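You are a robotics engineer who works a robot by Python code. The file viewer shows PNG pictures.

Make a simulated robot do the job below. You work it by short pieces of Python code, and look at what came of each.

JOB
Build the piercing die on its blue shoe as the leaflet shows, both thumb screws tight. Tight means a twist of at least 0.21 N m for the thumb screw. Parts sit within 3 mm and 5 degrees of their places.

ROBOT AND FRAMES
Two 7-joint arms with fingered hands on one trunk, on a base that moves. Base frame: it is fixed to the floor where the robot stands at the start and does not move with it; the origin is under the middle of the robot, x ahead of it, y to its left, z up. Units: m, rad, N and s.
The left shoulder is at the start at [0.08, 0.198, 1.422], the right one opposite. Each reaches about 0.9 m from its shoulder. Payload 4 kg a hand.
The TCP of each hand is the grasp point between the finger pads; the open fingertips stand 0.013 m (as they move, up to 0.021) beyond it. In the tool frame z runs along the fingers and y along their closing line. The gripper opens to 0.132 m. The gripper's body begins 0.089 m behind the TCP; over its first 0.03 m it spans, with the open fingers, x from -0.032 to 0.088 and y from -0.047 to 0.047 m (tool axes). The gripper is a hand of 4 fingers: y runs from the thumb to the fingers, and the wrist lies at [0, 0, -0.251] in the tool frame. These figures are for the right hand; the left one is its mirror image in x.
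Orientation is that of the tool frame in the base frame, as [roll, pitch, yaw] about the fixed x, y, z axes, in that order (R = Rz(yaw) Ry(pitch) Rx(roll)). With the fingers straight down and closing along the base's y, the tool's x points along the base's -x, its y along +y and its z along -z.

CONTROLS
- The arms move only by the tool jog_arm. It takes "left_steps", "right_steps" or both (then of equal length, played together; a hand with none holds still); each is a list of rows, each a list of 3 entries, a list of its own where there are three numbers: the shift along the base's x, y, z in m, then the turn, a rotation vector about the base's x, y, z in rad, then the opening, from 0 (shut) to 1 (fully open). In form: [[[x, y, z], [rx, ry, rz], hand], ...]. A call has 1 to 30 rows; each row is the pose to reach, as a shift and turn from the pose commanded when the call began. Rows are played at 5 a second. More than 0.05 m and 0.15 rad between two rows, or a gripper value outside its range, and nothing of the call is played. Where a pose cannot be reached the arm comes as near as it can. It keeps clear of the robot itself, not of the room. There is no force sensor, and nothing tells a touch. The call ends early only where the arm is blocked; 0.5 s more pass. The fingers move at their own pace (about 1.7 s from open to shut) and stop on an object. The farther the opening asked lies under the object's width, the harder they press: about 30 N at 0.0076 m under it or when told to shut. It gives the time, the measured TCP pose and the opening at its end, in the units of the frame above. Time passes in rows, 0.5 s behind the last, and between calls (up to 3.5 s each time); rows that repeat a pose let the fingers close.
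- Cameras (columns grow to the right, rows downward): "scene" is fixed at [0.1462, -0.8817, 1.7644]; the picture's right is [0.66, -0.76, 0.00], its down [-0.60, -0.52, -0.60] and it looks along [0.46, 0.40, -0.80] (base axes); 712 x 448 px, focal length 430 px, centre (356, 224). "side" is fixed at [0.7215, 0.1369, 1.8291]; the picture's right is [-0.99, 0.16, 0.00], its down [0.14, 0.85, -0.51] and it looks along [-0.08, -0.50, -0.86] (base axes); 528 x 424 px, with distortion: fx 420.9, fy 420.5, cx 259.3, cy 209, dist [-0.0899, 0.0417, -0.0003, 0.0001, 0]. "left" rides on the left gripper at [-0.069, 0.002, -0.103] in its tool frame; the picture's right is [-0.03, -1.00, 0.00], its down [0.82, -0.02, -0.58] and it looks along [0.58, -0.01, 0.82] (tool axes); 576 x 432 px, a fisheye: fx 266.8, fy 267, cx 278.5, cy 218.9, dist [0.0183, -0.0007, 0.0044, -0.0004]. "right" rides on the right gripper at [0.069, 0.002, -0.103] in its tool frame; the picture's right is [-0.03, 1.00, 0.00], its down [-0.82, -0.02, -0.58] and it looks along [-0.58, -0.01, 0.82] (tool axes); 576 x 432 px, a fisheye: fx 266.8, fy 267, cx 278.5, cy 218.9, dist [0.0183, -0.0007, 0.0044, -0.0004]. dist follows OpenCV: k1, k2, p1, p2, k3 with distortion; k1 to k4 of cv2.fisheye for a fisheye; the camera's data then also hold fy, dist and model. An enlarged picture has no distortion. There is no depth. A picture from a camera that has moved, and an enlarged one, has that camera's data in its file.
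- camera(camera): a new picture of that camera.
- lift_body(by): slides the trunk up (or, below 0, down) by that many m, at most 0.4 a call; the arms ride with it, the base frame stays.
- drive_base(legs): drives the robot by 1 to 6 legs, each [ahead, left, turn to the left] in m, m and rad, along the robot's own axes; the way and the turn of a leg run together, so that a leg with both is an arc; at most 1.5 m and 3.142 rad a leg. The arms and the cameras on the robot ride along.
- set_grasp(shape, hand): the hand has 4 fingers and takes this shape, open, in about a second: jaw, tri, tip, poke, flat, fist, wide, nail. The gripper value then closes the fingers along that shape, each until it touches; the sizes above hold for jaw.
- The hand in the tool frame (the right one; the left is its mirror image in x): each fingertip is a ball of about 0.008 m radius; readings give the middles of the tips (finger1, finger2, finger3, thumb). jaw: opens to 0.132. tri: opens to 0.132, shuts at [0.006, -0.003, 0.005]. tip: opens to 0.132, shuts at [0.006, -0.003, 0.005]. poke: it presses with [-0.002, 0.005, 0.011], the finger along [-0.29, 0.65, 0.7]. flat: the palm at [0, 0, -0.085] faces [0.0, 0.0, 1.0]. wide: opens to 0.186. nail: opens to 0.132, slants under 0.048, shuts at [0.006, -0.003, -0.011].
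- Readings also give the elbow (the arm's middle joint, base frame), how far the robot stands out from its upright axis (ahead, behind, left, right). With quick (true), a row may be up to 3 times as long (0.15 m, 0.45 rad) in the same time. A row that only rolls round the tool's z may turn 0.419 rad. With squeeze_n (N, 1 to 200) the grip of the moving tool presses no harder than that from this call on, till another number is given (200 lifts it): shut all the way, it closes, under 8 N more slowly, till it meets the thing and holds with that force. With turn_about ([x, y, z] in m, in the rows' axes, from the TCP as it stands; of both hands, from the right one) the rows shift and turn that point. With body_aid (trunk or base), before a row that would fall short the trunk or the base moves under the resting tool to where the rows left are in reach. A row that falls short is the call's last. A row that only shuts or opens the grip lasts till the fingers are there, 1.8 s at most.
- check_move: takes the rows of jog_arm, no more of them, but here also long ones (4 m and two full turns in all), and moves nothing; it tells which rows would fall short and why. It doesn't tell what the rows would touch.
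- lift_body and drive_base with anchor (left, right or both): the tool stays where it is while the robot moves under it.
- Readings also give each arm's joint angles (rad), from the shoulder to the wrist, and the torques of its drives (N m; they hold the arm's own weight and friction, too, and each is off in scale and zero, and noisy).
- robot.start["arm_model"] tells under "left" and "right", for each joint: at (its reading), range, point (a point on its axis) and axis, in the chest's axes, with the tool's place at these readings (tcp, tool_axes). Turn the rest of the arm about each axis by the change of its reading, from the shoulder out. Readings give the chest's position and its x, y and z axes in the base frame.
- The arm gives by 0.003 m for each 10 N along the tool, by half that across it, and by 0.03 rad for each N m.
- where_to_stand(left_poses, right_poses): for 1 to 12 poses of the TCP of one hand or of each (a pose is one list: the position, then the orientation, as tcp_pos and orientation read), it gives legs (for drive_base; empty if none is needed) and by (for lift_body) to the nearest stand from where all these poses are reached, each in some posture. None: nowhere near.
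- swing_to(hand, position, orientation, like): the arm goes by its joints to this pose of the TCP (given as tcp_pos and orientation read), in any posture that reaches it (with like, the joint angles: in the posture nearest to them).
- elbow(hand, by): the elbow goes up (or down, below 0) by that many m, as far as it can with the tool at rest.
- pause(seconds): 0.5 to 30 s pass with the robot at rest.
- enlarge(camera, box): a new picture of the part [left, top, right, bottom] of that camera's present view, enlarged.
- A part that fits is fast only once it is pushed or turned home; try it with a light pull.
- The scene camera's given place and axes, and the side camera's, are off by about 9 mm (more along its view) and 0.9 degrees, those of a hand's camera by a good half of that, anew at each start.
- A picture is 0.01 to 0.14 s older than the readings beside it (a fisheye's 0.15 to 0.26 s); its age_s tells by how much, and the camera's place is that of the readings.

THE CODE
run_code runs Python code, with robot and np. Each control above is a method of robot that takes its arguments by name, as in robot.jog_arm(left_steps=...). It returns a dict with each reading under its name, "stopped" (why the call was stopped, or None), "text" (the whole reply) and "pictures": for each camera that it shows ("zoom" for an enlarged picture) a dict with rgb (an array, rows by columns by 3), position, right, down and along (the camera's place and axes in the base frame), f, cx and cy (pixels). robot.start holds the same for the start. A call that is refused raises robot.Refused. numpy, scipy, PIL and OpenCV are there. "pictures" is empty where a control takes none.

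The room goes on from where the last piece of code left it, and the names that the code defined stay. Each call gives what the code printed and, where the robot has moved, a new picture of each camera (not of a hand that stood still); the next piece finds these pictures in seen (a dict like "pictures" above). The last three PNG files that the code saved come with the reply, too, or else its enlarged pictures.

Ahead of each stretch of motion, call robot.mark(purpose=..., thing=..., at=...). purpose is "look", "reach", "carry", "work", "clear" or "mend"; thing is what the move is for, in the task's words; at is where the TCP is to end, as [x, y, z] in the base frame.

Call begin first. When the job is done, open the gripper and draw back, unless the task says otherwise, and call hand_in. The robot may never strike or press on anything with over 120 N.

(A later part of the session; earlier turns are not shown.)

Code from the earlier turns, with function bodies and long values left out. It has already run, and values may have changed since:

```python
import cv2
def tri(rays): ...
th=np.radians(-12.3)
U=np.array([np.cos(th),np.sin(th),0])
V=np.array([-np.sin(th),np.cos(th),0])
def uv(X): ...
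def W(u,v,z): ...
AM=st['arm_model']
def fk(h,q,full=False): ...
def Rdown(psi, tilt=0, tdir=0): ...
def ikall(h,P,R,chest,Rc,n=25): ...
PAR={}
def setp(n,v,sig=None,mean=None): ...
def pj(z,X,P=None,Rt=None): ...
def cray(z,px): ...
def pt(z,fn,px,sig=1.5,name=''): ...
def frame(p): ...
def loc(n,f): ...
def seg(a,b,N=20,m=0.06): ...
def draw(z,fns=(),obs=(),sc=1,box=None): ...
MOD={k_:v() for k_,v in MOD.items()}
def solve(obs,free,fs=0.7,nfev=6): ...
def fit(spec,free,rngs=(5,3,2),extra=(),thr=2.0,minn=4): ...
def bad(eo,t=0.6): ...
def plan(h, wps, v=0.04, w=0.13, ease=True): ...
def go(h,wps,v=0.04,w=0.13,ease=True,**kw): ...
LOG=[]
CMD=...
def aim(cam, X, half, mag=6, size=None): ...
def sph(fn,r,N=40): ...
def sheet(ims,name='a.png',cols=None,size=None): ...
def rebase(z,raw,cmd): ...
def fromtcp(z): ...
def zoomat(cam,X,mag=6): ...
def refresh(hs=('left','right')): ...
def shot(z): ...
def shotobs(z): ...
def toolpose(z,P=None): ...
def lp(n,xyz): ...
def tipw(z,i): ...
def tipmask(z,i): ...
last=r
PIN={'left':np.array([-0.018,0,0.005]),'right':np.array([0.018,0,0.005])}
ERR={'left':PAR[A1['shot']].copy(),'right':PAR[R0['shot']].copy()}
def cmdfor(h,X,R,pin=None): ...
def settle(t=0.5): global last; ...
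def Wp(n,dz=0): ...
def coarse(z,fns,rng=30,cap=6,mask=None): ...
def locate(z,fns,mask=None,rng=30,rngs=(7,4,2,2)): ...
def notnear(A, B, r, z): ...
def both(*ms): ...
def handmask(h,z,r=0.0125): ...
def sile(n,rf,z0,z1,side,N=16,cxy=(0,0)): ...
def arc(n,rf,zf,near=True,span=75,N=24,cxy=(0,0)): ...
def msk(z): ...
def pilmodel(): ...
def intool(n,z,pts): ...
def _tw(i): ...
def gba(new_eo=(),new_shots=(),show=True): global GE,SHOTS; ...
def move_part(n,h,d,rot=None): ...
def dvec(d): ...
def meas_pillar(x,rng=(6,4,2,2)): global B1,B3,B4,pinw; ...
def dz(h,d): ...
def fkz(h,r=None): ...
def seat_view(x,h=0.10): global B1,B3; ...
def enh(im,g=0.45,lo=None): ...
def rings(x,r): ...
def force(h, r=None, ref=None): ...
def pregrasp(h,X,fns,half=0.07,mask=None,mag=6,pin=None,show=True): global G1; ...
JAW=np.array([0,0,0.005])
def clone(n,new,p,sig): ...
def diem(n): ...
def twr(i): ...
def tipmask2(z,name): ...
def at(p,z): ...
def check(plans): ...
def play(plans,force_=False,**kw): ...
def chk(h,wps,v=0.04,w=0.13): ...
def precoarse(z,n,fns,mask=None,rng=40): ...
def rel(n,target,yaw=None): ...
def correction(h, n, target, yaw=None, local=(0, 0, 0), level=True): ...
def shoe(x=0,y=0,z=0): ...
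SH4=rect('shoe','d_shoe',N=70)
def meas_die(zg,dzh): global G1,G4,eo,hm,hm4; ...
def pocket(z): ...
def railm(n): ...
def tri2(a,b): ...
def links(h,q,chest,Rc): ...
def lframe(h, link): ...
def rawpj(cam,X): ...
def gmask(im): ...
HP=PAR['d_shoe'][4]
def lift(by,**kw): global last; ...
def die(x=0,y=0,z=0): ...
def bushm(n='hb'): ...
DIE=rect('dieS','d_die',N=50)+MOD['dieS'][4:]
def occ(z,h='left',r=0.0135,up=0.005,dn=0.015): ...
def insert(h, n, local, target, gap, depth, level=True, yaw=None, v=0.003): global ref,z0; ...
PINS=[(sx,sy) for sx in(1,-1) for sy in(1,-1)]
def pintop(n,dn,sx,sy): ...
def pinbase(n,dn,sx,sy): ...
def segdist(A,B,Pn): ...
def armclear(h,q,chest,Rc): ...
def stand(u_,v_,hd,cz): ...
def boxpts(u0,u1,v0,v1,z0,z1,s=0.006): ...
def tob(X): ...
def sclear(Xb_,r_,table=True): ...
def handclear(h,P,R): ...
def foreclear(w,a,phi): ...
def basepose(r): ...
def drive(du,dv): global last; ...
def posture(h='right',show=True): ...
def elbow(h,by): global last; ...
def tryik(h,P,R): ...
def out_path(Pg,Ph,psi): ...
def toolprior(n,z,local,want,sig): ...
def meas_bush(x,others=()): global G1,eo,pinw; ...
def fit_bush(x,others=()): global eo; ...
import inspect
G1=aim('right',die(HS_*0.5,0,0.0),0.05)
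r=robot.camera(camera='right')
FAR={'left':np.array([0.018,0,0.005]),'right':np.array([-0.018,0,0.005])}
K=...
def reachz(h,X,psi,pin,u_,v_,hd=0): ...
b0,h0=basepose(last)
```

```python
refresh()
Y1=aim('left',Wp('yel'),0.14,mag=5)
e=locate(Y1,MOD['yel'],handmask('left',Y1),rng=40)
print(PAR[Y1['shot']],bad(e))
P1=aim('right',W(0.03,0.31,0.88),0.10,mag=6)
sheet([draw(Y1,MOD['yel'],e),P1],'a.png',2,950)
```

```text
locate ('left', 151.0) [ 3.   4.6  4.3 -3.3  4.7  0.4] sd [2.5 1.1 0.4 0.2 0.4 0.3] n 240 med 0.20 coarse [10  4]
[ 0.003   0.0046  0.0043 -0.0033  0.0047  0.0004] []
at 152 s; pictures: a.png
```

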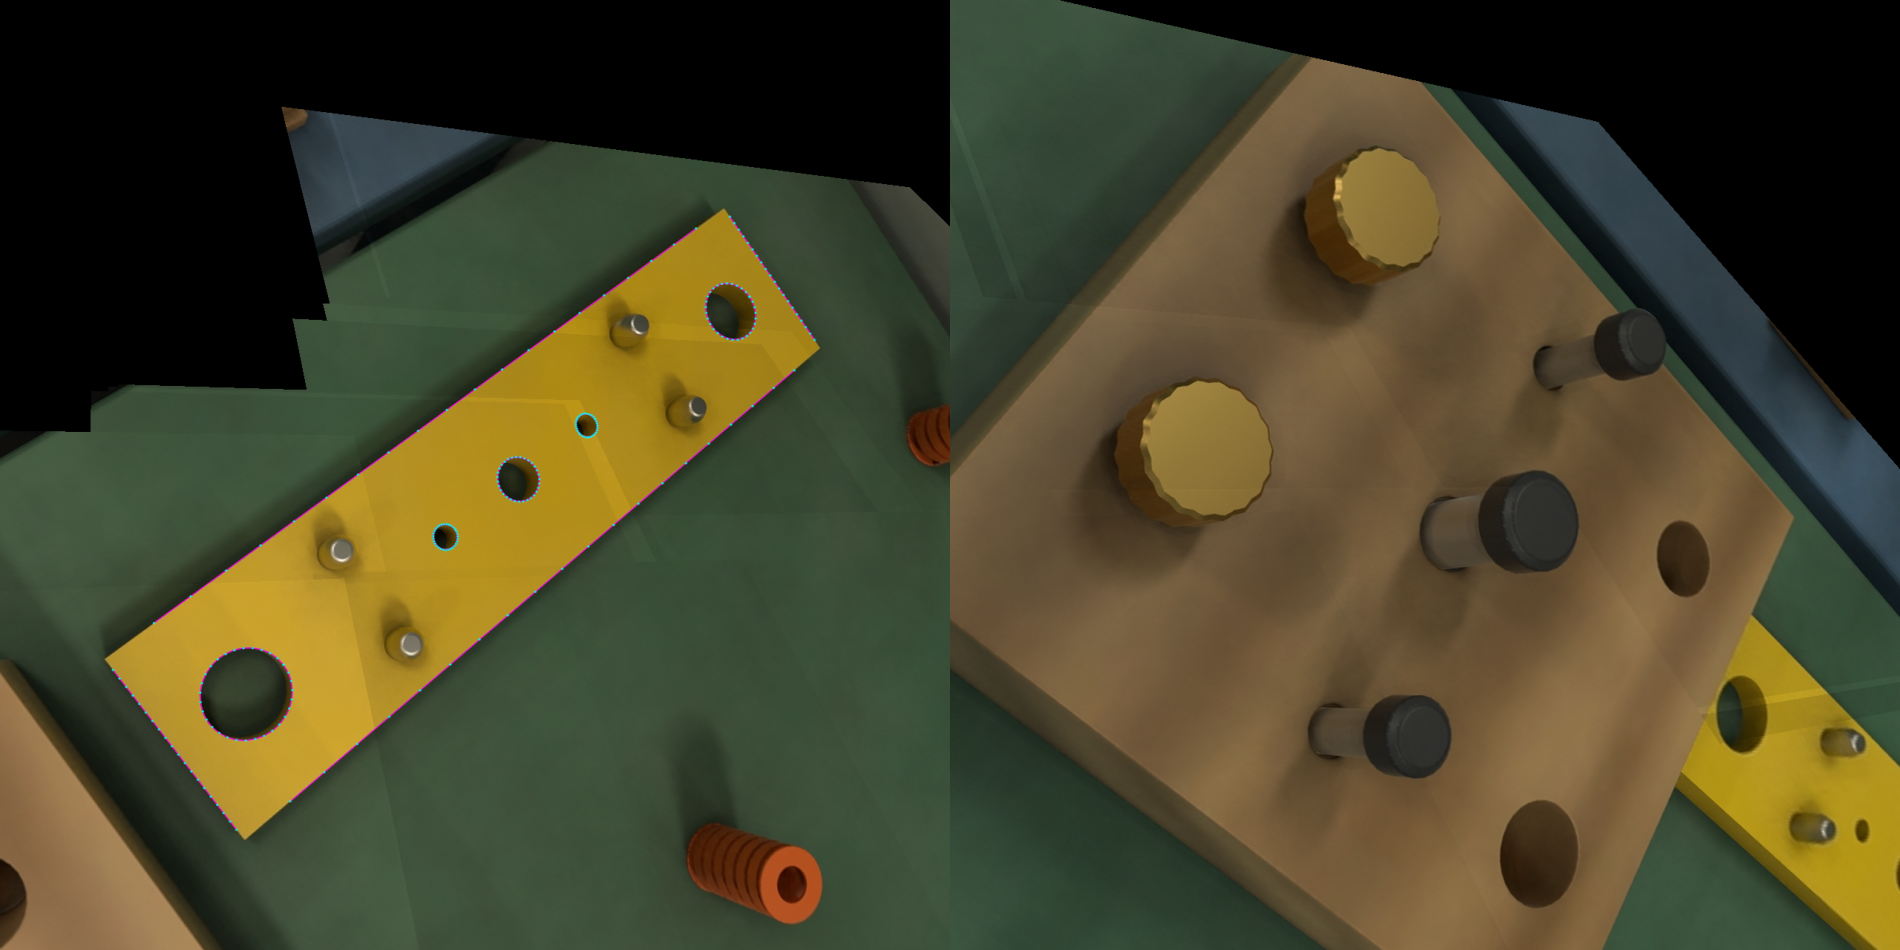

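```python
ERR['left']=PAR[Y1['shot']].copy()
Q1=aim('right',shoe(0.02,0,0.0),0.13,mag=4)
e=locate(Q1,SH4+DIE[:4],both(handmask('right',Q1),notnear(shoe(HP,0,0),shoe(HP,0,0.106),0.012,Q1),notnear(shoe(-HP,0,0),shoe(-HP,0,0.106),0.014,Q1)),rng=40)
ERR['right']=PAR[Q1['shot']].copy()
sY=Y1['rgb'].shape[0]/950; sP=P1['rgb'].shape[0]/950
o,R=frame(PAR['yel'])
for a,b in [((342,550),(1857-950,742)),((411,644),(1827-950,830))]:
    X,err=tri([cray(Y1,np.array(a)*sY),cray(P1,np.array(b)*sP)])[:2]; print((X-o)@R,err)
setp('d_ypin',[0.058,0.017,0.010,0.0027,0.0042],[0.003,0.003,0.003,0.001,0.001])
YP=lambda n:[pintop(n,'d_ypin',sx,sy) for sx,sy in PINS]
ob=[pt(Y1,lp('yel',lambda P,sx=sx,sy=sy:[sx*P['d_ypin'][0],sy*P['d_ypin'][1],P['d_ypin'][2]]),np.array(a)*sY,1.0) for (sx,sy),a in [((-1,1),(342,550)),((-1,-1),(411,644)),((1,1),(640,325)),((1,-1),(697,407))]]
solve(ob,['d_ypin']); print(PAR['d_ypin'])
e2,sd=fit([(Y1,YP('yel'))],['d_ypin'],(3,2,2)); print(PAR['d_ypin'],sd)
P2=aim('left',W(0.03,0.31,0.88),0.10,mag=5)
fs=sum([MOD[n] for n in ['pun0','pun1','pun2','scr1','scr2','wood']],[])
sheet([draw(P1,fs+MOD['yel']+YP('yel')),draw(P2,fs)],'a.png',2,950)
```

```text
locate ('right', 151.0) [-5.7 -6.3  6.4 -6.4  5.4  3.6] sd [0.9 1.7 0.7 0.3 0.1 0.3] n 221 med 0.25 coarse [2 5]
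[-0.0585  0.0157  0.0131] [np.float64(0.0003083858506236489), np.float64(0.0003083858506236879)]
[-0.0585 -0.0154  0.013 ] [np.float64(5.186774885164929e-05), np.float64(5.1867748851704615e-05)]
[0.058  0.0155 0.0114 0.0027 0.0042]
[0.058  0.0155 0.0117 0.0031 0.0042] {'d_ypin': array([0.    , 0.    , 0.0001, 0.    , 0.001 ])}
at 152 s; pictures: a.png
```

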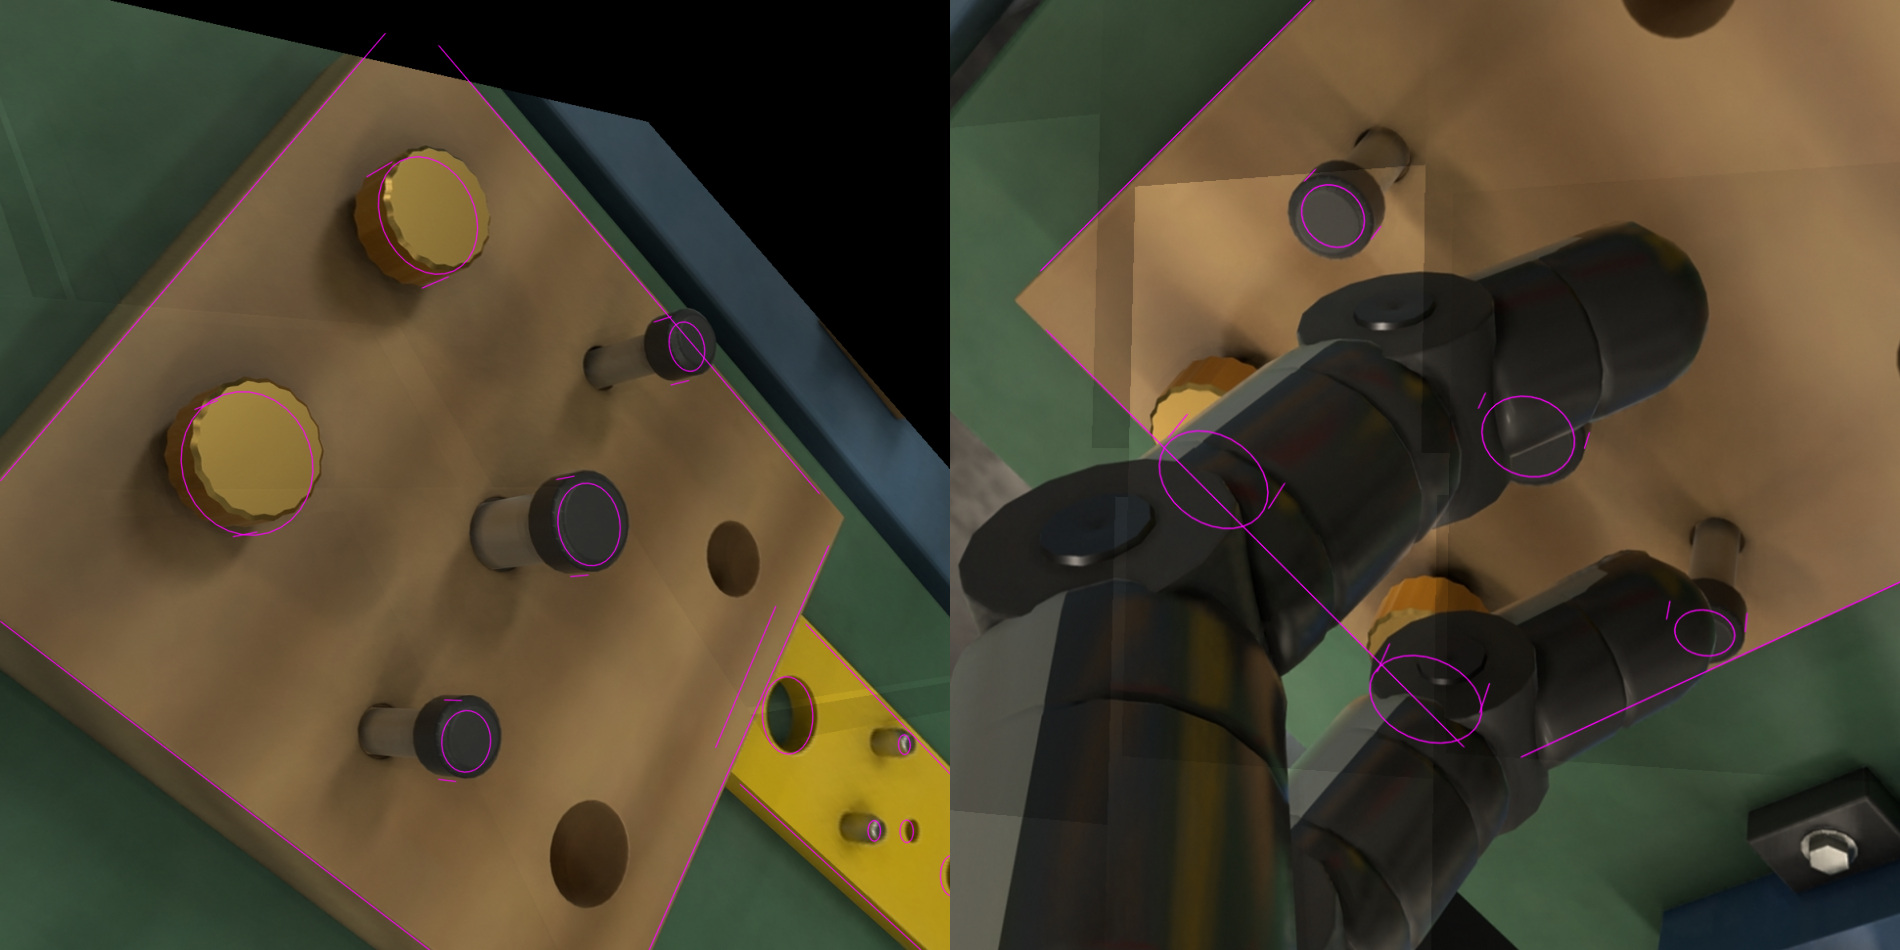

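```python
def psi_end(n,near):  # tool x across the rail: closing along its length
    a=np.degrees(PAR[n][3])+90
    return a+180*np.round((near-a)/180)
ps=psi_end('rail1',231); print(ps)
Xg=Wp('rail1',-0.0014); Rg=Rdown(ps); Pg=cmdfor('left',Xg,Rg,FAR['left'])
pl=plan('left',[(at(Pg,0.93)-0.015*U+0.02*V,Rg,0.066),(Pg+[0,0,0.036],Rg,0.066,0.025),(Pg+[0,0,0.026],None,None,0.01)])
pr=plan('right',[(W(0.05,-0.02,1.0),Rdown(185),0.07),(W(0.06,-0.18,0.995),Rdown(245),0.09),(W(0.06,-0.24,0.94),Rdown(265),0.10)])
print(len(pl),len(pr)); print(check({'left':pl,'right':pr}))
```

```text
230.87637463793624
9 19
(True, 'every row is in reach')
at 152 s; pictures: scene, side
```

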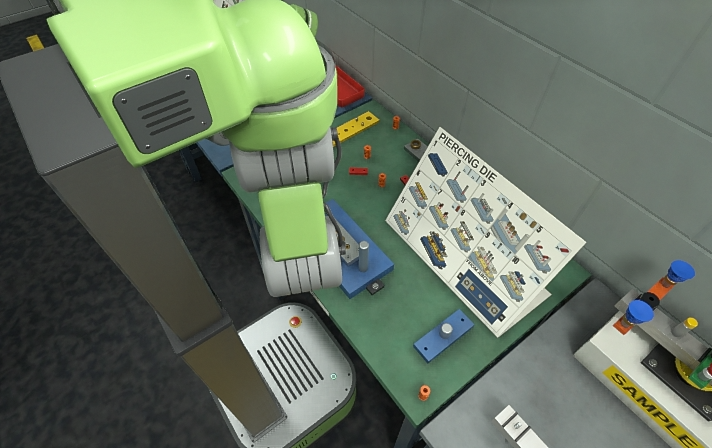

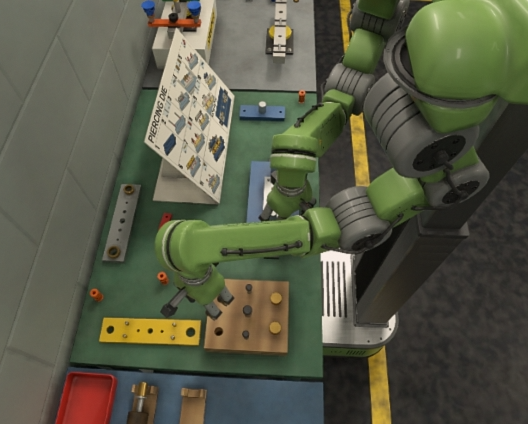

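```python
robot.mark(purpose='reach',thing='red rail',at=Pg.tolist())
pl=plan('left',[(at(Pg,0.93)-0.015*U+0.02*V,Rg,0.066),(Pg+[0,0,0.036],Rg,0.066,0.015),(Pg+[0,0,0.026],None,None,0.007)],v=0.016)
print(len(pl))
play({'left':pl,'right':pr})
e,d=pregrasp('left',Xg,MOD['rail1']+MOD['spr2'],0.07,pin=FAR['left'])
```

```text
16
STOPPED stopped in row 18 (right hand): the arm was blocked (arm near the robot's body); the commanded pose is now the measured one []
left t 156.6 cmd [0.2263 0.2024 0.8601] psi 230.9 read-cmd mm [-3.9  3.8  0.3] rot [-0.002  0.002  0.01 ] open 0.0649 chest z 1.4243
   q [-0.023, -0.164, 0.771, 0.984, 2.513, 1.943, -1.286] tau [2.31, 7.01, 11.6, 6.1, -0.28, 0.12, -0.04]
right t 156.6 cmd [ 0.06 -0.24  0.94] psi 265.0 read-cmd mm [-4.9 37.8 32.4] rot [ 0.001  0.001 -0.182] open 0.0967 chest z 1.4243
   q [0.105, -0.96, 1.182, 1.637, 2.258, 2.361, -0.717] tau [-1.08, 2.24, 10.59, 4.74, 0.12, 0.09, 0.22]
Traceback (most recent call last):
  File "code121", line 4, in <module>
    play({'left':pl,'right':pr})
    ~~~~^^^^^^^^^^^^^^^^^^^^^^^^
  File "code57", line 17, in play
    raise RuntimeError(r['stopped'])
RuntimeError: stopped in row 18 (right hand): the arm was blocked (arm near the robot's body); the commanded pose is now the measured one
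at 157 s; pictures: scene, right, left, side
```

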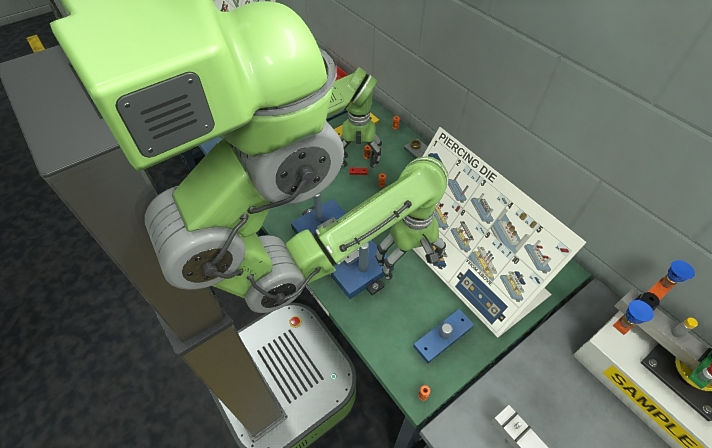

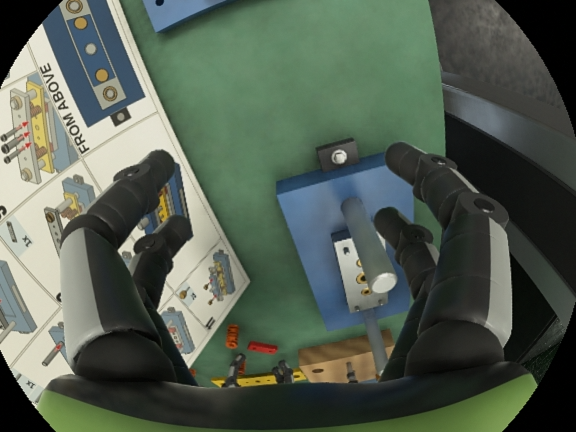

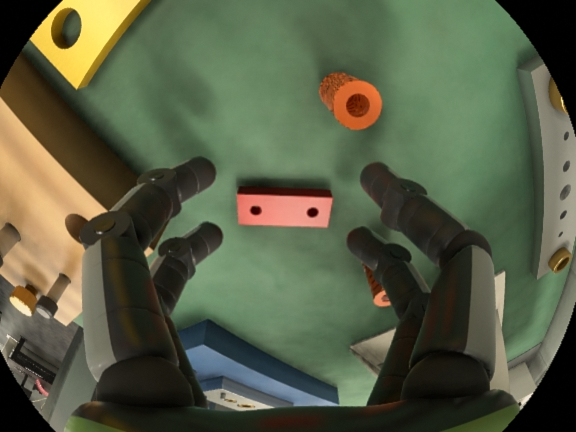

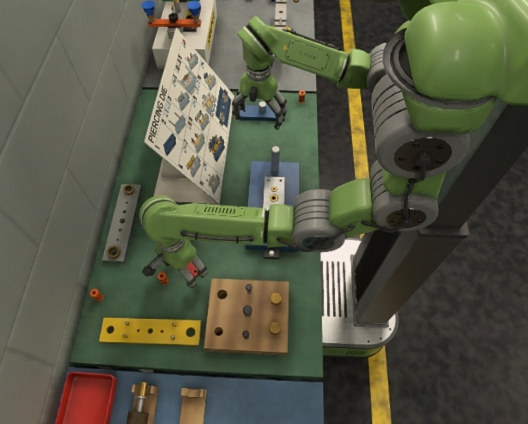

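```python
print(last['text'])
z=robot.enlarge(camera='scene',box=[110,160,330,330])['pictures']['zoom']
z2=robot.enlarge(camera='side',box=[320,20,500,200])['pictures']['zoom']
sheet([z,z2],'a.png',2,800)
print(uv(last['right_elbow']),uv(last['chest position']))
for t,c,r in LOG:
    q=r.get('right_joint angles')
    if q is not None and (r.get('stopped') or q[1]<-0.7): print(t,q,r['right_joint torques'],r.get('stopped'))
```

```text
time: 156.6
left_tcp_pos: [0.8522, -0.2876, 0.8604]
left_orientation: [-3.141, -0.003, -2.458]
left_opening: 0.0649
left_shape: tri
left_fingertips: [[-0.0177, 0.041, 0.005], [0.0175, 0.0397, 0.0044], [0.0186, -0.0408, 0.0043], [-0.0185, -0.0415, 0.0049]]
left_joint angles: [-0.023, -0.164, 0.771, 0.984, 2.513, 1.943, -1.286]
left_joint torques: [2.31, 7.01, 11.6, 6.1, -0.28, 0.12, -0.04]
left_elbow: [0.5547, -0.2199, 1.1411]
right_tcp_pos: [0.6018, -0.651, 0.9724]
right_orientation: [3.14, 0.0, -2.055]
right_opening: 0.0967
right_shape: jaw
right_fingertips: [[0.0185, 0.057, 0.0049], [-0.0179, 0.0569, 0.006], [-0.0178, -0.0562, 0.0057], [0.0188, -0.0577, 0.007]]
right_joint angles: [0.105, -0.96, 1.182, 1.637, 2.258, 2.361, -0.717]
right_joint torques: [-1.08, 2.24, 10.59, 4.74, 0.12, 0.09, 0.22]
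right_elbow: [0.3132, -0.557, 1.1735]
left joints allow a turn about the tool's z of: [1.745, -4.363]
right joints allow a turn about the tool's z of: [4.014, 0.0]
trunk travel left (down, up): [-0.834, 0.006]
robot x, y, heading: [0.3413, -0.3675, -0.211]
stands out: [0.558, 0.275, 0.275, 0.316]
chest position: [0.3413, -0.3691, 1.4243]
chest axes: [[0.9774, -0.2116, -0.0014], [0.2116, 0.9774, 0.0001], [0.0014, -0.0004, 1.0]]
stopped in row 18 (right hand): the arm was blocked (arm near the robot's body); the commanded pose is now the measured one
[-0.2469 -0.1718  1.1735] [-0.2594  0.0177  1.4243]
53.6 [0.485, -0.773, 0.871, 1.847, 2.171, 2.494, -0.264] [4.8, -0.94, 15.09, 6.96, 0.0, 0.24, 0.09] stopped in row 7 (left hand): the arm was blocked; the commanded pose is now the measured one
54.7 [0.489, -0.773, 0.871, 1.847, 2.175, 2.496, -0.267] [2.69, -1.93, 14.87, 7.39, 0.12, 0.01, 0.2] stopped in row 1 (right hand): the arm was blocked; the commanded pose is now the measured one
156.6 [0.105, -0.96, 1.182, 1.637, 2.258, 2.361, -0.717] [-1.08, 2.24, 10.59, 4.74, 0.12, 0.09, 0.22] stopped in row 18 (right hand): the arm was blocked (arm near the robot's body); the commanded pose is now the measured one
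at 157 s; pictures: a.png
```

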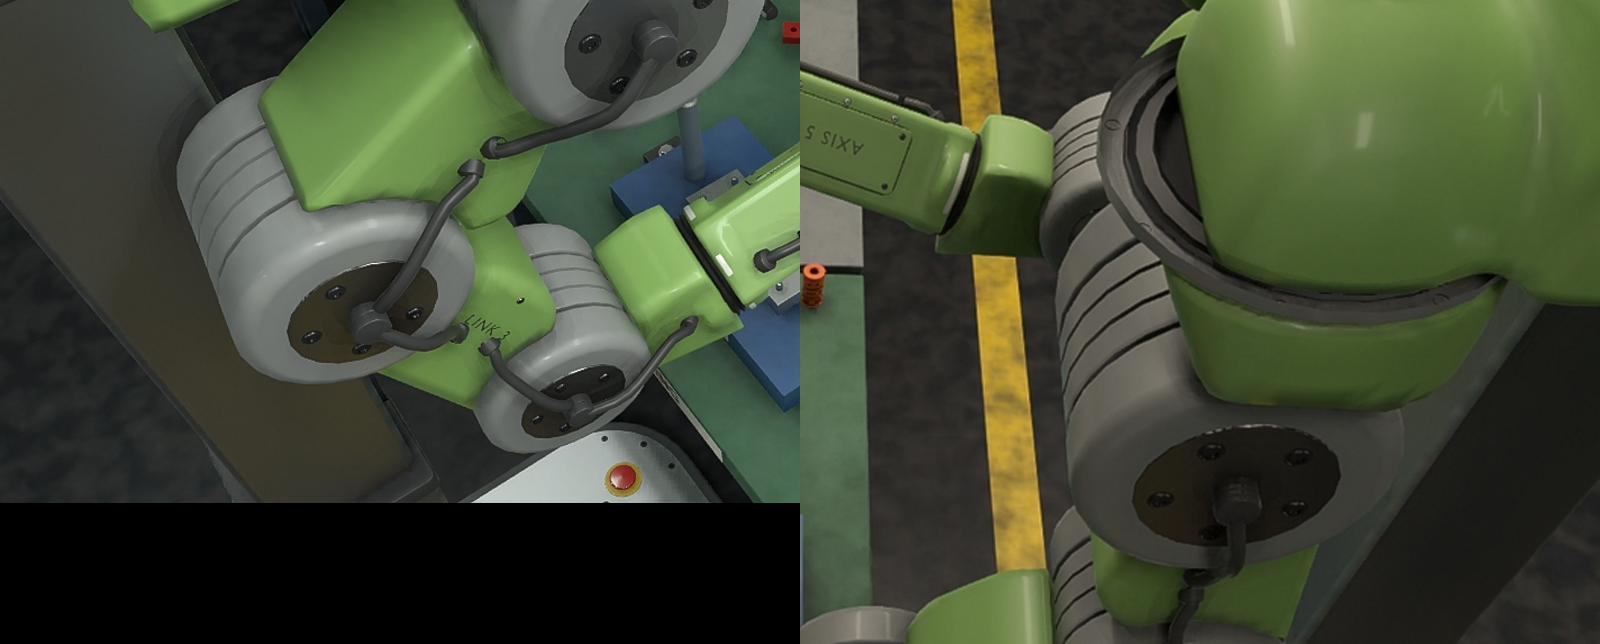

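```python
ch,Rc_,sh_,_=posture('right')
def postures(h,P,R,ch,Rc_,n=20):
    S=ikall(h,P,R,ch,Rc_,n=n)
    for q in S:
        _,_,pts,_=fk(h,q,True); print(np.round(q,2),'j3',np.round(uv(ch+Rc_@pts[2])-uv(ch),3),'elbow',np.round(uv(ch+Rc_@pts[3])-uv(ch),3))
postures('right',CMD['right'][0],CMD['right'][1],ch,Rc_)
print('spr4'); postures('right',W(-0.07,-0.40,0.86),Rdown(230),ch,Rc_)
print('top'); postures('right',W(0.055,-0.348,0.86),Rdown(180),ch,Rc_)
print(np.round(AM['right']['point'],3),np.round(AM['right']['axis'],2),AM['right']['at'])
```

```text
(h, by)
shoulder [-0.1887 -0.1733  1.4274] wrist [ 0.0473 -0.1979  1.2274] D 0.3104 slope 16.5 axis to leaflet 0.2946 elbow [-0.2469 -0.1718  1.1735]
[ 0.12 -1.15  1.51  1.36  2.41  2.13 -0.58] j3 [-0.074 -0.179 -0.068] elbow [ 0.018 -0.19  -0.213]
[ 0.12 -1.07  1.39  1.45  2.36  2.22 -0.64] j3 [-0.067 -0.179 -0.081] elbow [ 0.019 -0.19  -0.229]
[ 0.12 -0.98  1.26  1.54  2.3   2.3  -0.69] j3 [-0.06  -0.18  -0.093] elbow [ 0.02  -0.19  -0.244]
[ 0.12 -0.9   1.14  1.63  2.24  2.39 -0.75] j3 [-0.052 -0.181 -0.105] elbow [ 0.023 -0.19  -0.259]
[ 0.12 -0.81  1.01  1.72  2.18  2.48 -0.82] j3 [-0.042 -0.182 -0.115] elbow [ 0.026 -0.191 -0.273]
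[ 0.12 -0.73  0.88  1.8   2.1   2.57 -0.89] j3 [-0.032 -0.184 -0.125] elbow [ 0.029 -0.191 -0.286]
[ 0.12 -0.64  0.75  1.89  2.02  2.67 -0.97] j3 [-0.021 -0.185 -0.134] elbow [ 0.032 -0.191 -0.297]
[ 0.12 -0.56  0.62  1.98  1.93  2.77 -1.06] j3 [-0.01  -0.186 -0.142] elbow [ 0.036 -0.192 -0.308]
spr4
[ 1.09 -1.07  1.59  0.81  2.67  1.59 -0.86] j3 [ 0.01  -0.066 -0.081] elbow [ 0.064 -0.168 -0.208]
[ 1.09 -0.98  1.39  1.01  2.63  1.7  -0.91] j3 [ 0.014 -0.073 -0.093] elbow [ 0.06  -0.161 -0.233]
[ 1.09 -0.9   1.21  1.17  2.58  1.79 -0.95] j3 [ 0.018 -0.08  -0.105] elbow [ 0.058 -0.157 -0.253]
[ 1.09 -0.81  1.05  1.31  2.55  1.87 -0.98] j3 [ 0.022 -0.089 -0.115] elbow [ 0.056 -0.154 -0.27 ]
[ 1.09 -0.73  0.88  1.43  2.51  1.94 -1.02] j3 [ 0.027 -0.098 -0.125] elbow [ 0.055 -0.153 -0.286]
[ 1.09 -0.64  0.72  1.55  2.48  2.   -1.05] j3 [ 0.032 -0.108 -0.134] elbow [ 0.055 -0.152 -0.299]
[ 1.09 -0.56  0.57  1.66  2.45  2.05 -1.08] j3 [ 0.037 -0.118 -0.142] elbow [ 0.055 -0.151 -0.31 ]
[ 1.09 -0.47  0.41  1.76  2.42  2.1  -1.11] j3 [ 0.043 -0.129 -0.149] elbow [ 0.055 -0.151 -0.319]
[ 1.09 -0.39  0.25  1.86  2.4   2.14 -1.13] j3 [ 0.049 -0.141 -0.155] elbow [ 0.055 -0.151 -0.327]
[ 1.09 -0.3   0.08  1.96  2.39  2.16 -1.14] j3 [ 0.055 -0.153 -0.16 ] elbow [ 0.055 -0.152 -0.332]
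[ 1.09 -0.22 -0.08  2.05  2.38  2.18 -1.15] j3 [ 0.062 -0.165 -0.164] elbow [ 0.055 -0.152 -0.335]
[ 1.09 -0.13 -0.25  2.13  2.38  2.18 -1.16] j3 [ 0.068 -0.177 -0.166] elbow [ 0.055 -0.152 -0.336]
[ 1.09 -0.05 -0.42  2.21  2.38  2.17 -1.15] j3 [ 0.075 -0.19  -0.168] elbow [ 0.055 -0.152 -0.334]
top
[ 0.62 -0.81  1.42  0.8   2.63  1.69  0.43] j3 [-0.02  -0.126 -0.115] elbow [ 0.082 -0.199 -0.232]
[ 0.62 -0.73  1.21  1.01  2.58  1.81  0.38] j3 [-0.012 -0.132 -0.125] elbow [ 0.077 -0.196 -0.257]
[ 0.62 -0.64  1.02  1.18  2.53  1.9   0.34] j3 [-0.003 -0.138 -0.134] elbow [ 0.075 -0.194 -0.277]
[ 0.62 -0.56  0.84  1.33  2.49  1.97  0.3 ] j3 [ 0.006 -0.145 -0.142] elbow [ 0.073 -0.193 -0.293]
[ 0.62 -0.47  0.67  1.46  2.46  2.04  0.27] j3 [ 0.017 -0.152 -0.149] elbow [ 0.073 -0.193 -0.307]
[ 0.62 -0.39  0.51  1.57  2.43  2.09  0.24] j3 [ 0.027 -0.16  -0.155] elbow [ 0.073 -0.192 -0.318]
[ 0.62 -0.3   0.34  1.68  2.4   2.14  0.21] j3 [ 0.038 -0.168 -0.16 ] elbow [ 0.073 -0.193 -0.327]
[ 0.62 -0.22  0.18  1.79  2.38  2.17  0.19] j3 [ 0.049 -0.176 -0.164] elbow [ 0.073 -0.193 -0.333]
[ 0.62 -0.13  0.01  1.88  2.37  2.19  0.18] j3 [ 0.061 -0.184 -0.166] elbow [ 0.073 -0.193 -0.337]
[ 0.62 -0.05 -0.16  1.97  2.36  2.2   0.17] j3 [ 0.072 -0.192 -0.168] elbow [ 0.073 -0.193 -0.339]
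[ 0.62  0.04 -0.33  2.05  2.37  2.2   0.17] j3 [ 0.084 -0.2   -0.168] elbow [ 0.073 -0.193 -0.339]
[[ 0.078 -0.197  0.1  ]
 [ 0.078 -0.197  0.   ]
 [-0.02  -0.145 -0.126]
 [ 0.093 -0.205 -0.24 ]
 [ 0.185 -0.253 -0.229]
 [ 0.349 -0.341 -0.138]
 [ 0.349 -0.341 -0.208]] [[ 0.   -0.   -1.  ]
 [-0.47 -0.88 -0.  ]
 [-0.47 -0.88 -0.  ]
 [-0.47 -0.88 -0.  ]
 [ 0.79 -0.42  0.44]
 [ 0.86 -0.09 -0.5 ]
 [ 0.   -0.   -1.  ]] [0.48852, -0.72484, 1.35193, 1.39975, 1.95791, 2.73964, -0.1014]
at 157 s; pictures: none, as the robot has not moved
```

```python
robot.mark(purpose='mend',thing='right arm clear of the column',at=CMD['right'][0].tolist())
elbow('right',-0.04)
ERR['left'][3:]=0; ERR['right'][3:]=0
e,d=pregrasp('left',Xg,MOD['rail1']+MOD['spr2'],0.07,pin=FAR['left'])
```

```text
right t 157.4 cmd [ 0.0551 -0.2022  0.9724] psi 254.6 read-cmd mm [-0.2  0.1  0.2] rot [-0.001 -0.002  0.   ] open 0.0967 chest z 1.4208
   q [0.106, -0.955, 1.176, 1.649, 2.241, 2.386, -0.735] tau [-1.52, 2.29, 10.84, 4.52, 0.04, 0.17, 0.19]
None []
shoulder [-0.1878 -0.1733  1.4248] wrist [ 0.0479 -0.1981  1.2274] D 0.3085 slope 17.1 axis to leaflet 0.2941 elbow [-0.2473 -0.172   1.1658]
locate ('left', 156.6) [-3.3  1.4  2.7 -0.5 -0.2  1.2] sd [1.4 1.2 0.8 0.  0.  0.1] n 91 med 0.50 coarse [ -1 -12]
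target - pinch (tool) mm [-0.5  0.4 27.2]
at 158 s; pictures: scene, side, a.png
```

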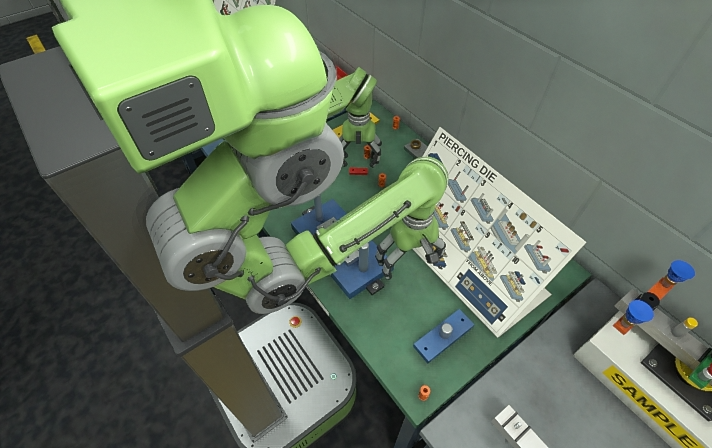

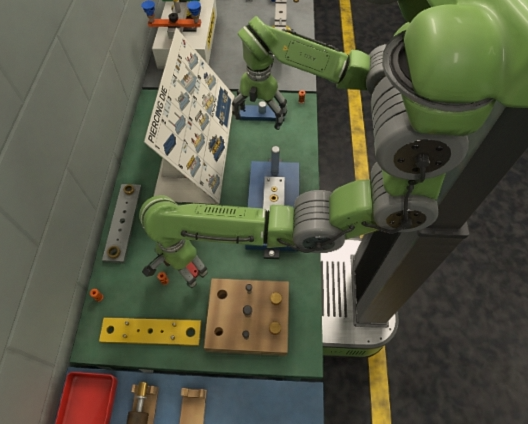

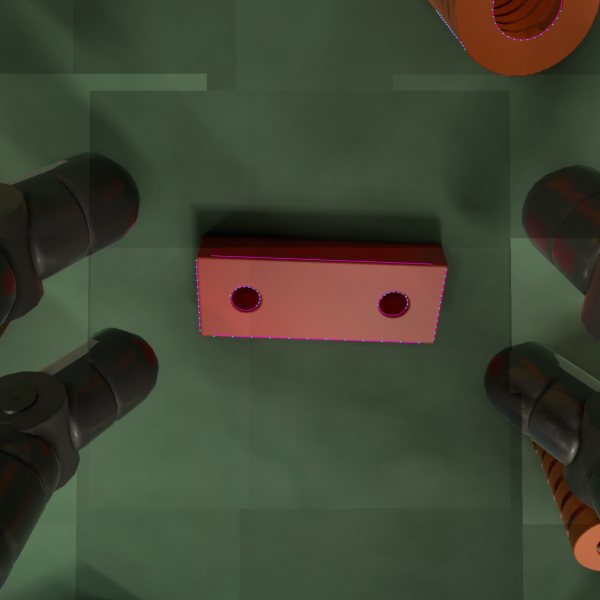

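```python
setp('d_rail',PAR['d_rail'].copy(),[0.0002,0.001,0.0001,0.0003]); setp('t_rail',[0.009],[0.002])
def botedge(n,dn,tn,s,N=16): return loc(n,lambda P:seg([-P[dn][0]/2,s*P[dn][1]/2,-P[tn][0]],[P[dn][0]/2,s*P[dn][1]/2,-P[tn][0]],N))
o,R=frame(PAR['rail1']); s=np.sign((G1['position']-o)@R[:,1]); be=botedge('rail1','d_rail','t_rail',s)
G1=aim('left',Xg,0.04)
eo,sd=fit([(G1,MOD['rail1'])],[G1['shot'],'d_rail'],(10,6,3,2),extra=shotobs(G1)); print(PAR['d_rail'],PAR[G1['shot']],bad(eo))
e2,sd=fit([(G1,[be])],['t_rail'],(14,6,3),thr=0.6); print(PAR['t_rail'])
sheet([draw(G1,MOD['rail1']+[be],eo+e2),enh(G1) if False else (np.clip((G1['rgb']/255.)**0.5,0,1)*255).astype(np.uint8)],'a.png',2,900)
p,R=toolpose(G1); print(R.T@(Xg-p)-FAR['left'])
```

```text
[0.0558 0.0213 0.0171 0.0035] [-0.0005  0.0023 -0.0016 -0.0001 -0.0001  0.0013] []
[0.0104]
[-0.0002  0.0004  0.0273]
at 158 s; pictures: a.png
```

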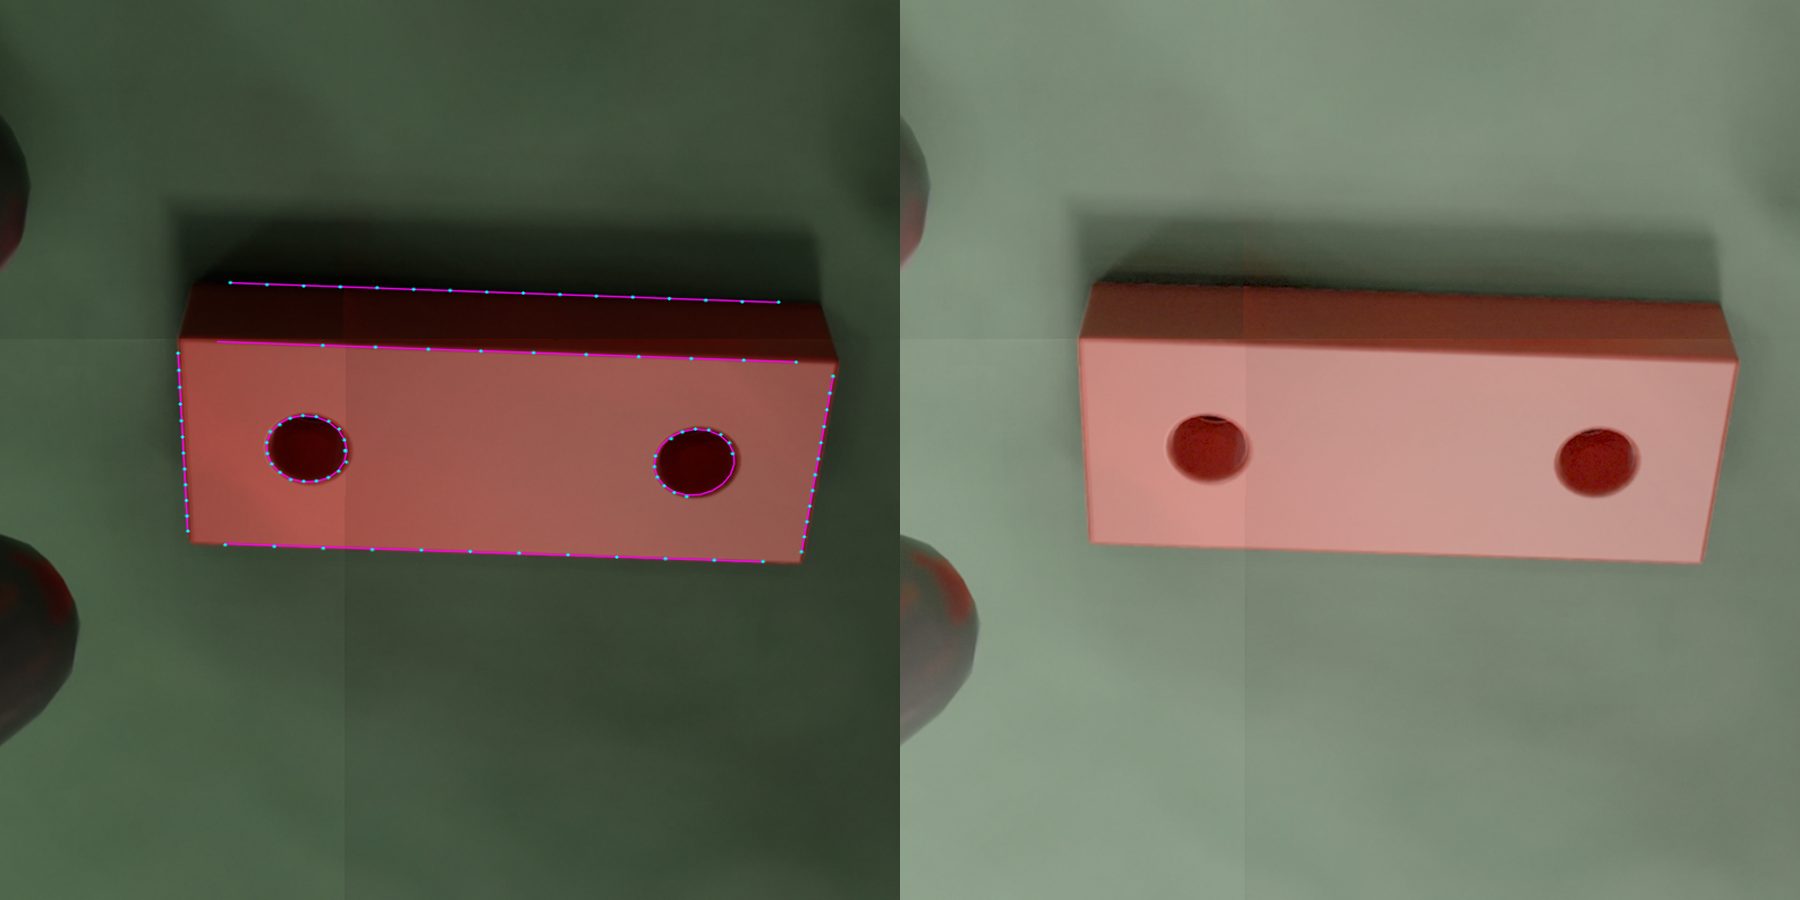

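```python
PAR['d_rail'][:]=[0.0558,0.0215,0.017,0.0035]; PAR['t_rail'][0]=0.0100
ERR['left']=PAR[G1['shot']].copy(); p,R=toolpose(G1)
d=Wp('rail1',-0.0026)-(p+R@FAR['left']); print(d*1000)
P0=CMD['left'][0]+d; ref=last
robot.mark(purpose='reach',thing='red rail',at=P0.tolist())
go('left',[(P0+[0,0,0.006],None,0.066,0.012),(P0,None,0.066,0.003)])
print(force('left',ref=ref))
play({'left':[(P0,CMD['left'][1],0.048)]*2},squeeze_n=15)
print(last['left_fingertips'])
refresh(['left']); G2=aim('left',Xg,0.05); sheet([draw(G2,MOD['rail1'])],'a.png',1,700)
```

```text
[ -0.2346   0.3305 -28.4655]
left t 159.3 cmd [0.2221 0.2065 0.8319] psi 231.5 read-cmd mm [0.6 0.1 3.1] rot [ 0.003  0.003 -0.002] open 0.0651 chest z 1.421
   q [-0.023, -0.12, 0.702, 0.949, 2.553, 1.857, -1.243] tau [2.61, 6.67, 9.09, 4.29, -0.48, -0.39, -0.05]
[-5.1324 -0.145  10.0544]
left t 160.6 cmd [0.2221 0.2065 0.8319] psi 231.5 read-cmd mm [2.9 0.8 1.7] rot [-0.002  0.001 -0.002] open 0.0406 chest z 1.4217
   q [-0.021, -0.12, 0.7, 0.949, 2.557, 1.855, -1.244] tau [2.46, 5.91, 9.04, 4.66, -0.17, -0.04, -0.04]
[[-0.0185, 0.0173, 0.0011], [0.0173, 0.0344, 0.0059], [0.0185, -0.0331, 0.0047], [-0.0197, -0.0195, 0.0017]]
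at 161 s; pictures: scene, left, side, a.png
```

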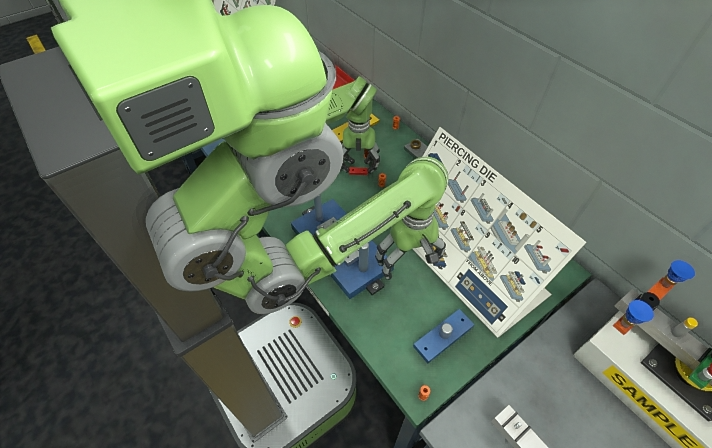

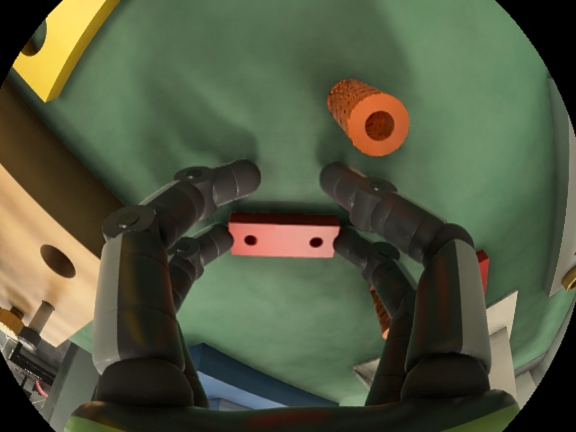

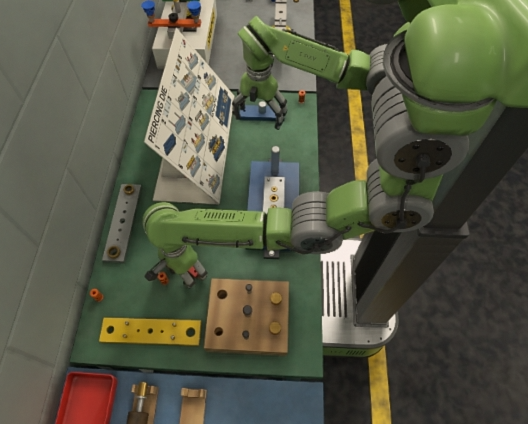

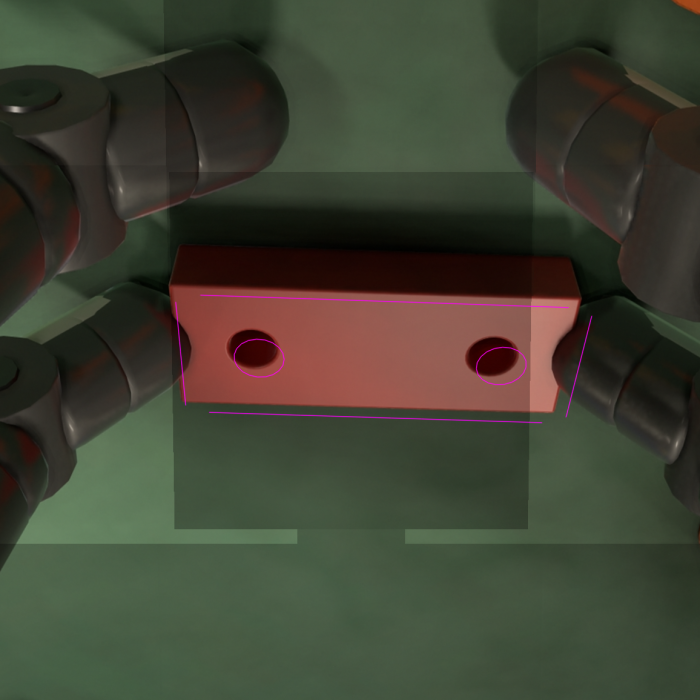

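```python
ydie=np.degrees(PAR['dieS'][3]); Rp=Rdown(ydie+180)
XR=die(-0.0571,0,0); Ph=cmdfor('left',XR+[0,0,0.0081+0.007+0.008],Rp,FAR['left'])
robot.mark(purpose='carry',thing='red rail',at=Ph.tolist())
go('left',[(dz('left',0.012),None,None,0.008),(dz('left',0.06),None,None,0.03),(W(0.125,0.08,0.925),Rdown(258),None),(at(Ph+0.04*U+0.015*V,0.915),Rp,None),(Ph+[0,0,0.008],Rp,None,0.02),(Ph,None,None,0.005)])
settle(); refresh()
G1=aim('left',XR+[0,0,0.01],0.075); G4=aim('right',XR+[0,0,0.01],0.06); G3=aim('side',XR+[0,0,0.01],0.06)
DP=[pintop('dieS','d_pin',sx,sy) for sx,sy in PINS]
sheet([draw(G1,MOD['dieS']+DP),draw(G4,MOD['dieS']+DP),G3],'a.png',3,640)
```

```text
left t 164.4 cmd [ 0.0049 -0.0444  0.8934] psi 270.3 read-cmd mm [0.2 0.2 0.5] rot [-0.002 -0.003 -0.004] open 0.0484 chest z 1.4217
   q [-0.953, -0.433, 0.731, 1.477, 2.356, 2.211, 0.169] tau [2.65, 3.89, 10.12, 6.29, -0.18, 0.02, -0.04]
at 165 s; pictures: scene, left, side, a.png
```

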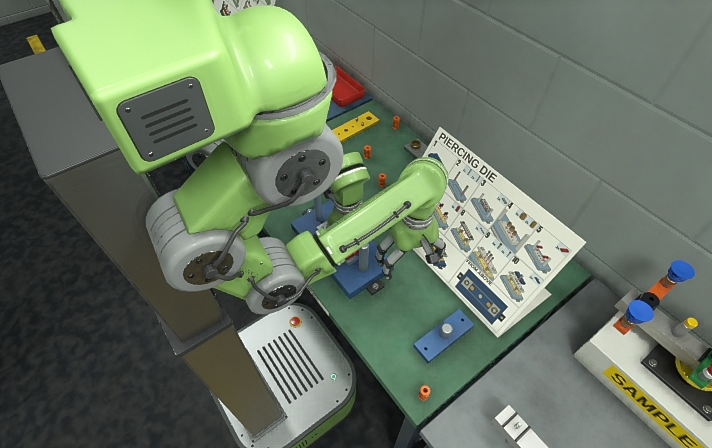

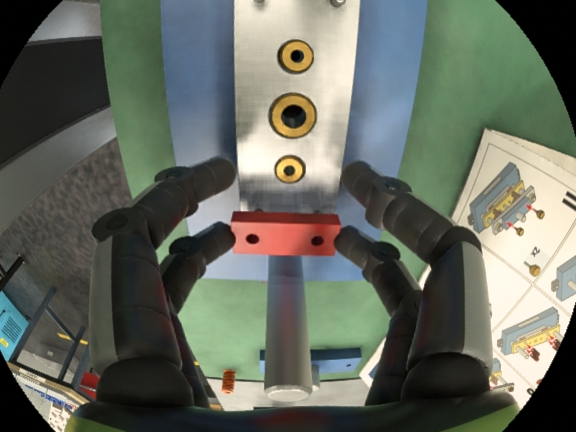

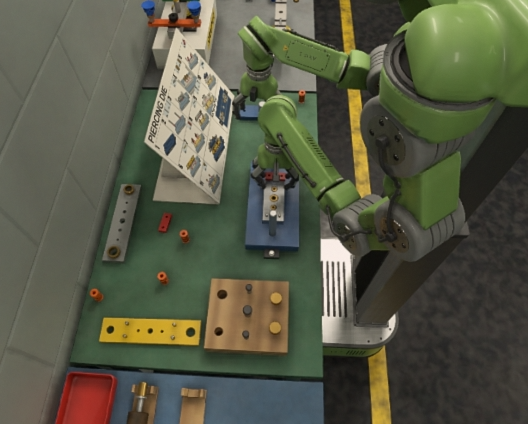

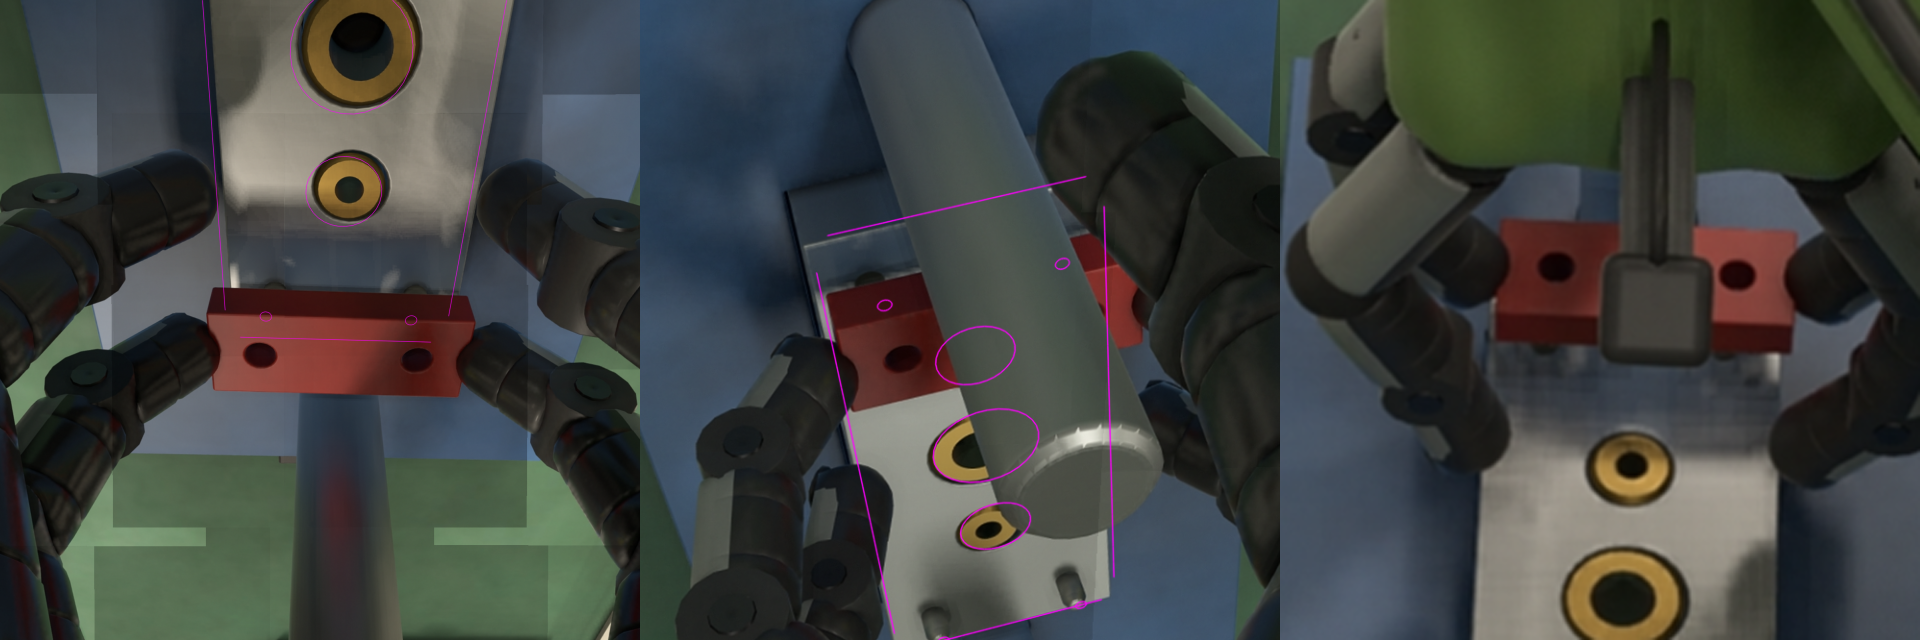

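```python
def hullmask(z,X,pad=6):
    q=pj(z,np.array(X)).astype(np.float32); hull=cv2.convexHull(q)
    def m(Xs):
        p=pj(z,np.atleast_2d(Xs)); return np.array([cv2.pointPolygonTest(hull,(float(a),float(b)),True)<-pad for a,b in p])
    return m
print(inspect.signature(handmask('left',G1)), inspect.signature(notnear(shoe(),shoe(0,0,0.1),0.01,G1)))
Xs=die(0,0,0)[None]+np.zeros((3,1)); 
try: print(handmask('left',G1)(Xs))
except Exception as ex: print(ex)
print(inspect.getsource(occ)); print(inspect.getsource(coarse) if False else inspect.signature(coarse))
```

```text
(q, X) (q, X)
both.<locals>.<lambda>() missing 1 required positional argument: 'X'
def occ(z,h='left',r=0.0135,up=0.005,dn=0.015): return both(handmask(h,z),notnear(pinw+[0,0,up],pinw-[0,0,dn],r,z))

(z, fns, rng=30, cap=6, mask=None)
at 165 s; pictures: none, as the robot has not moved
```

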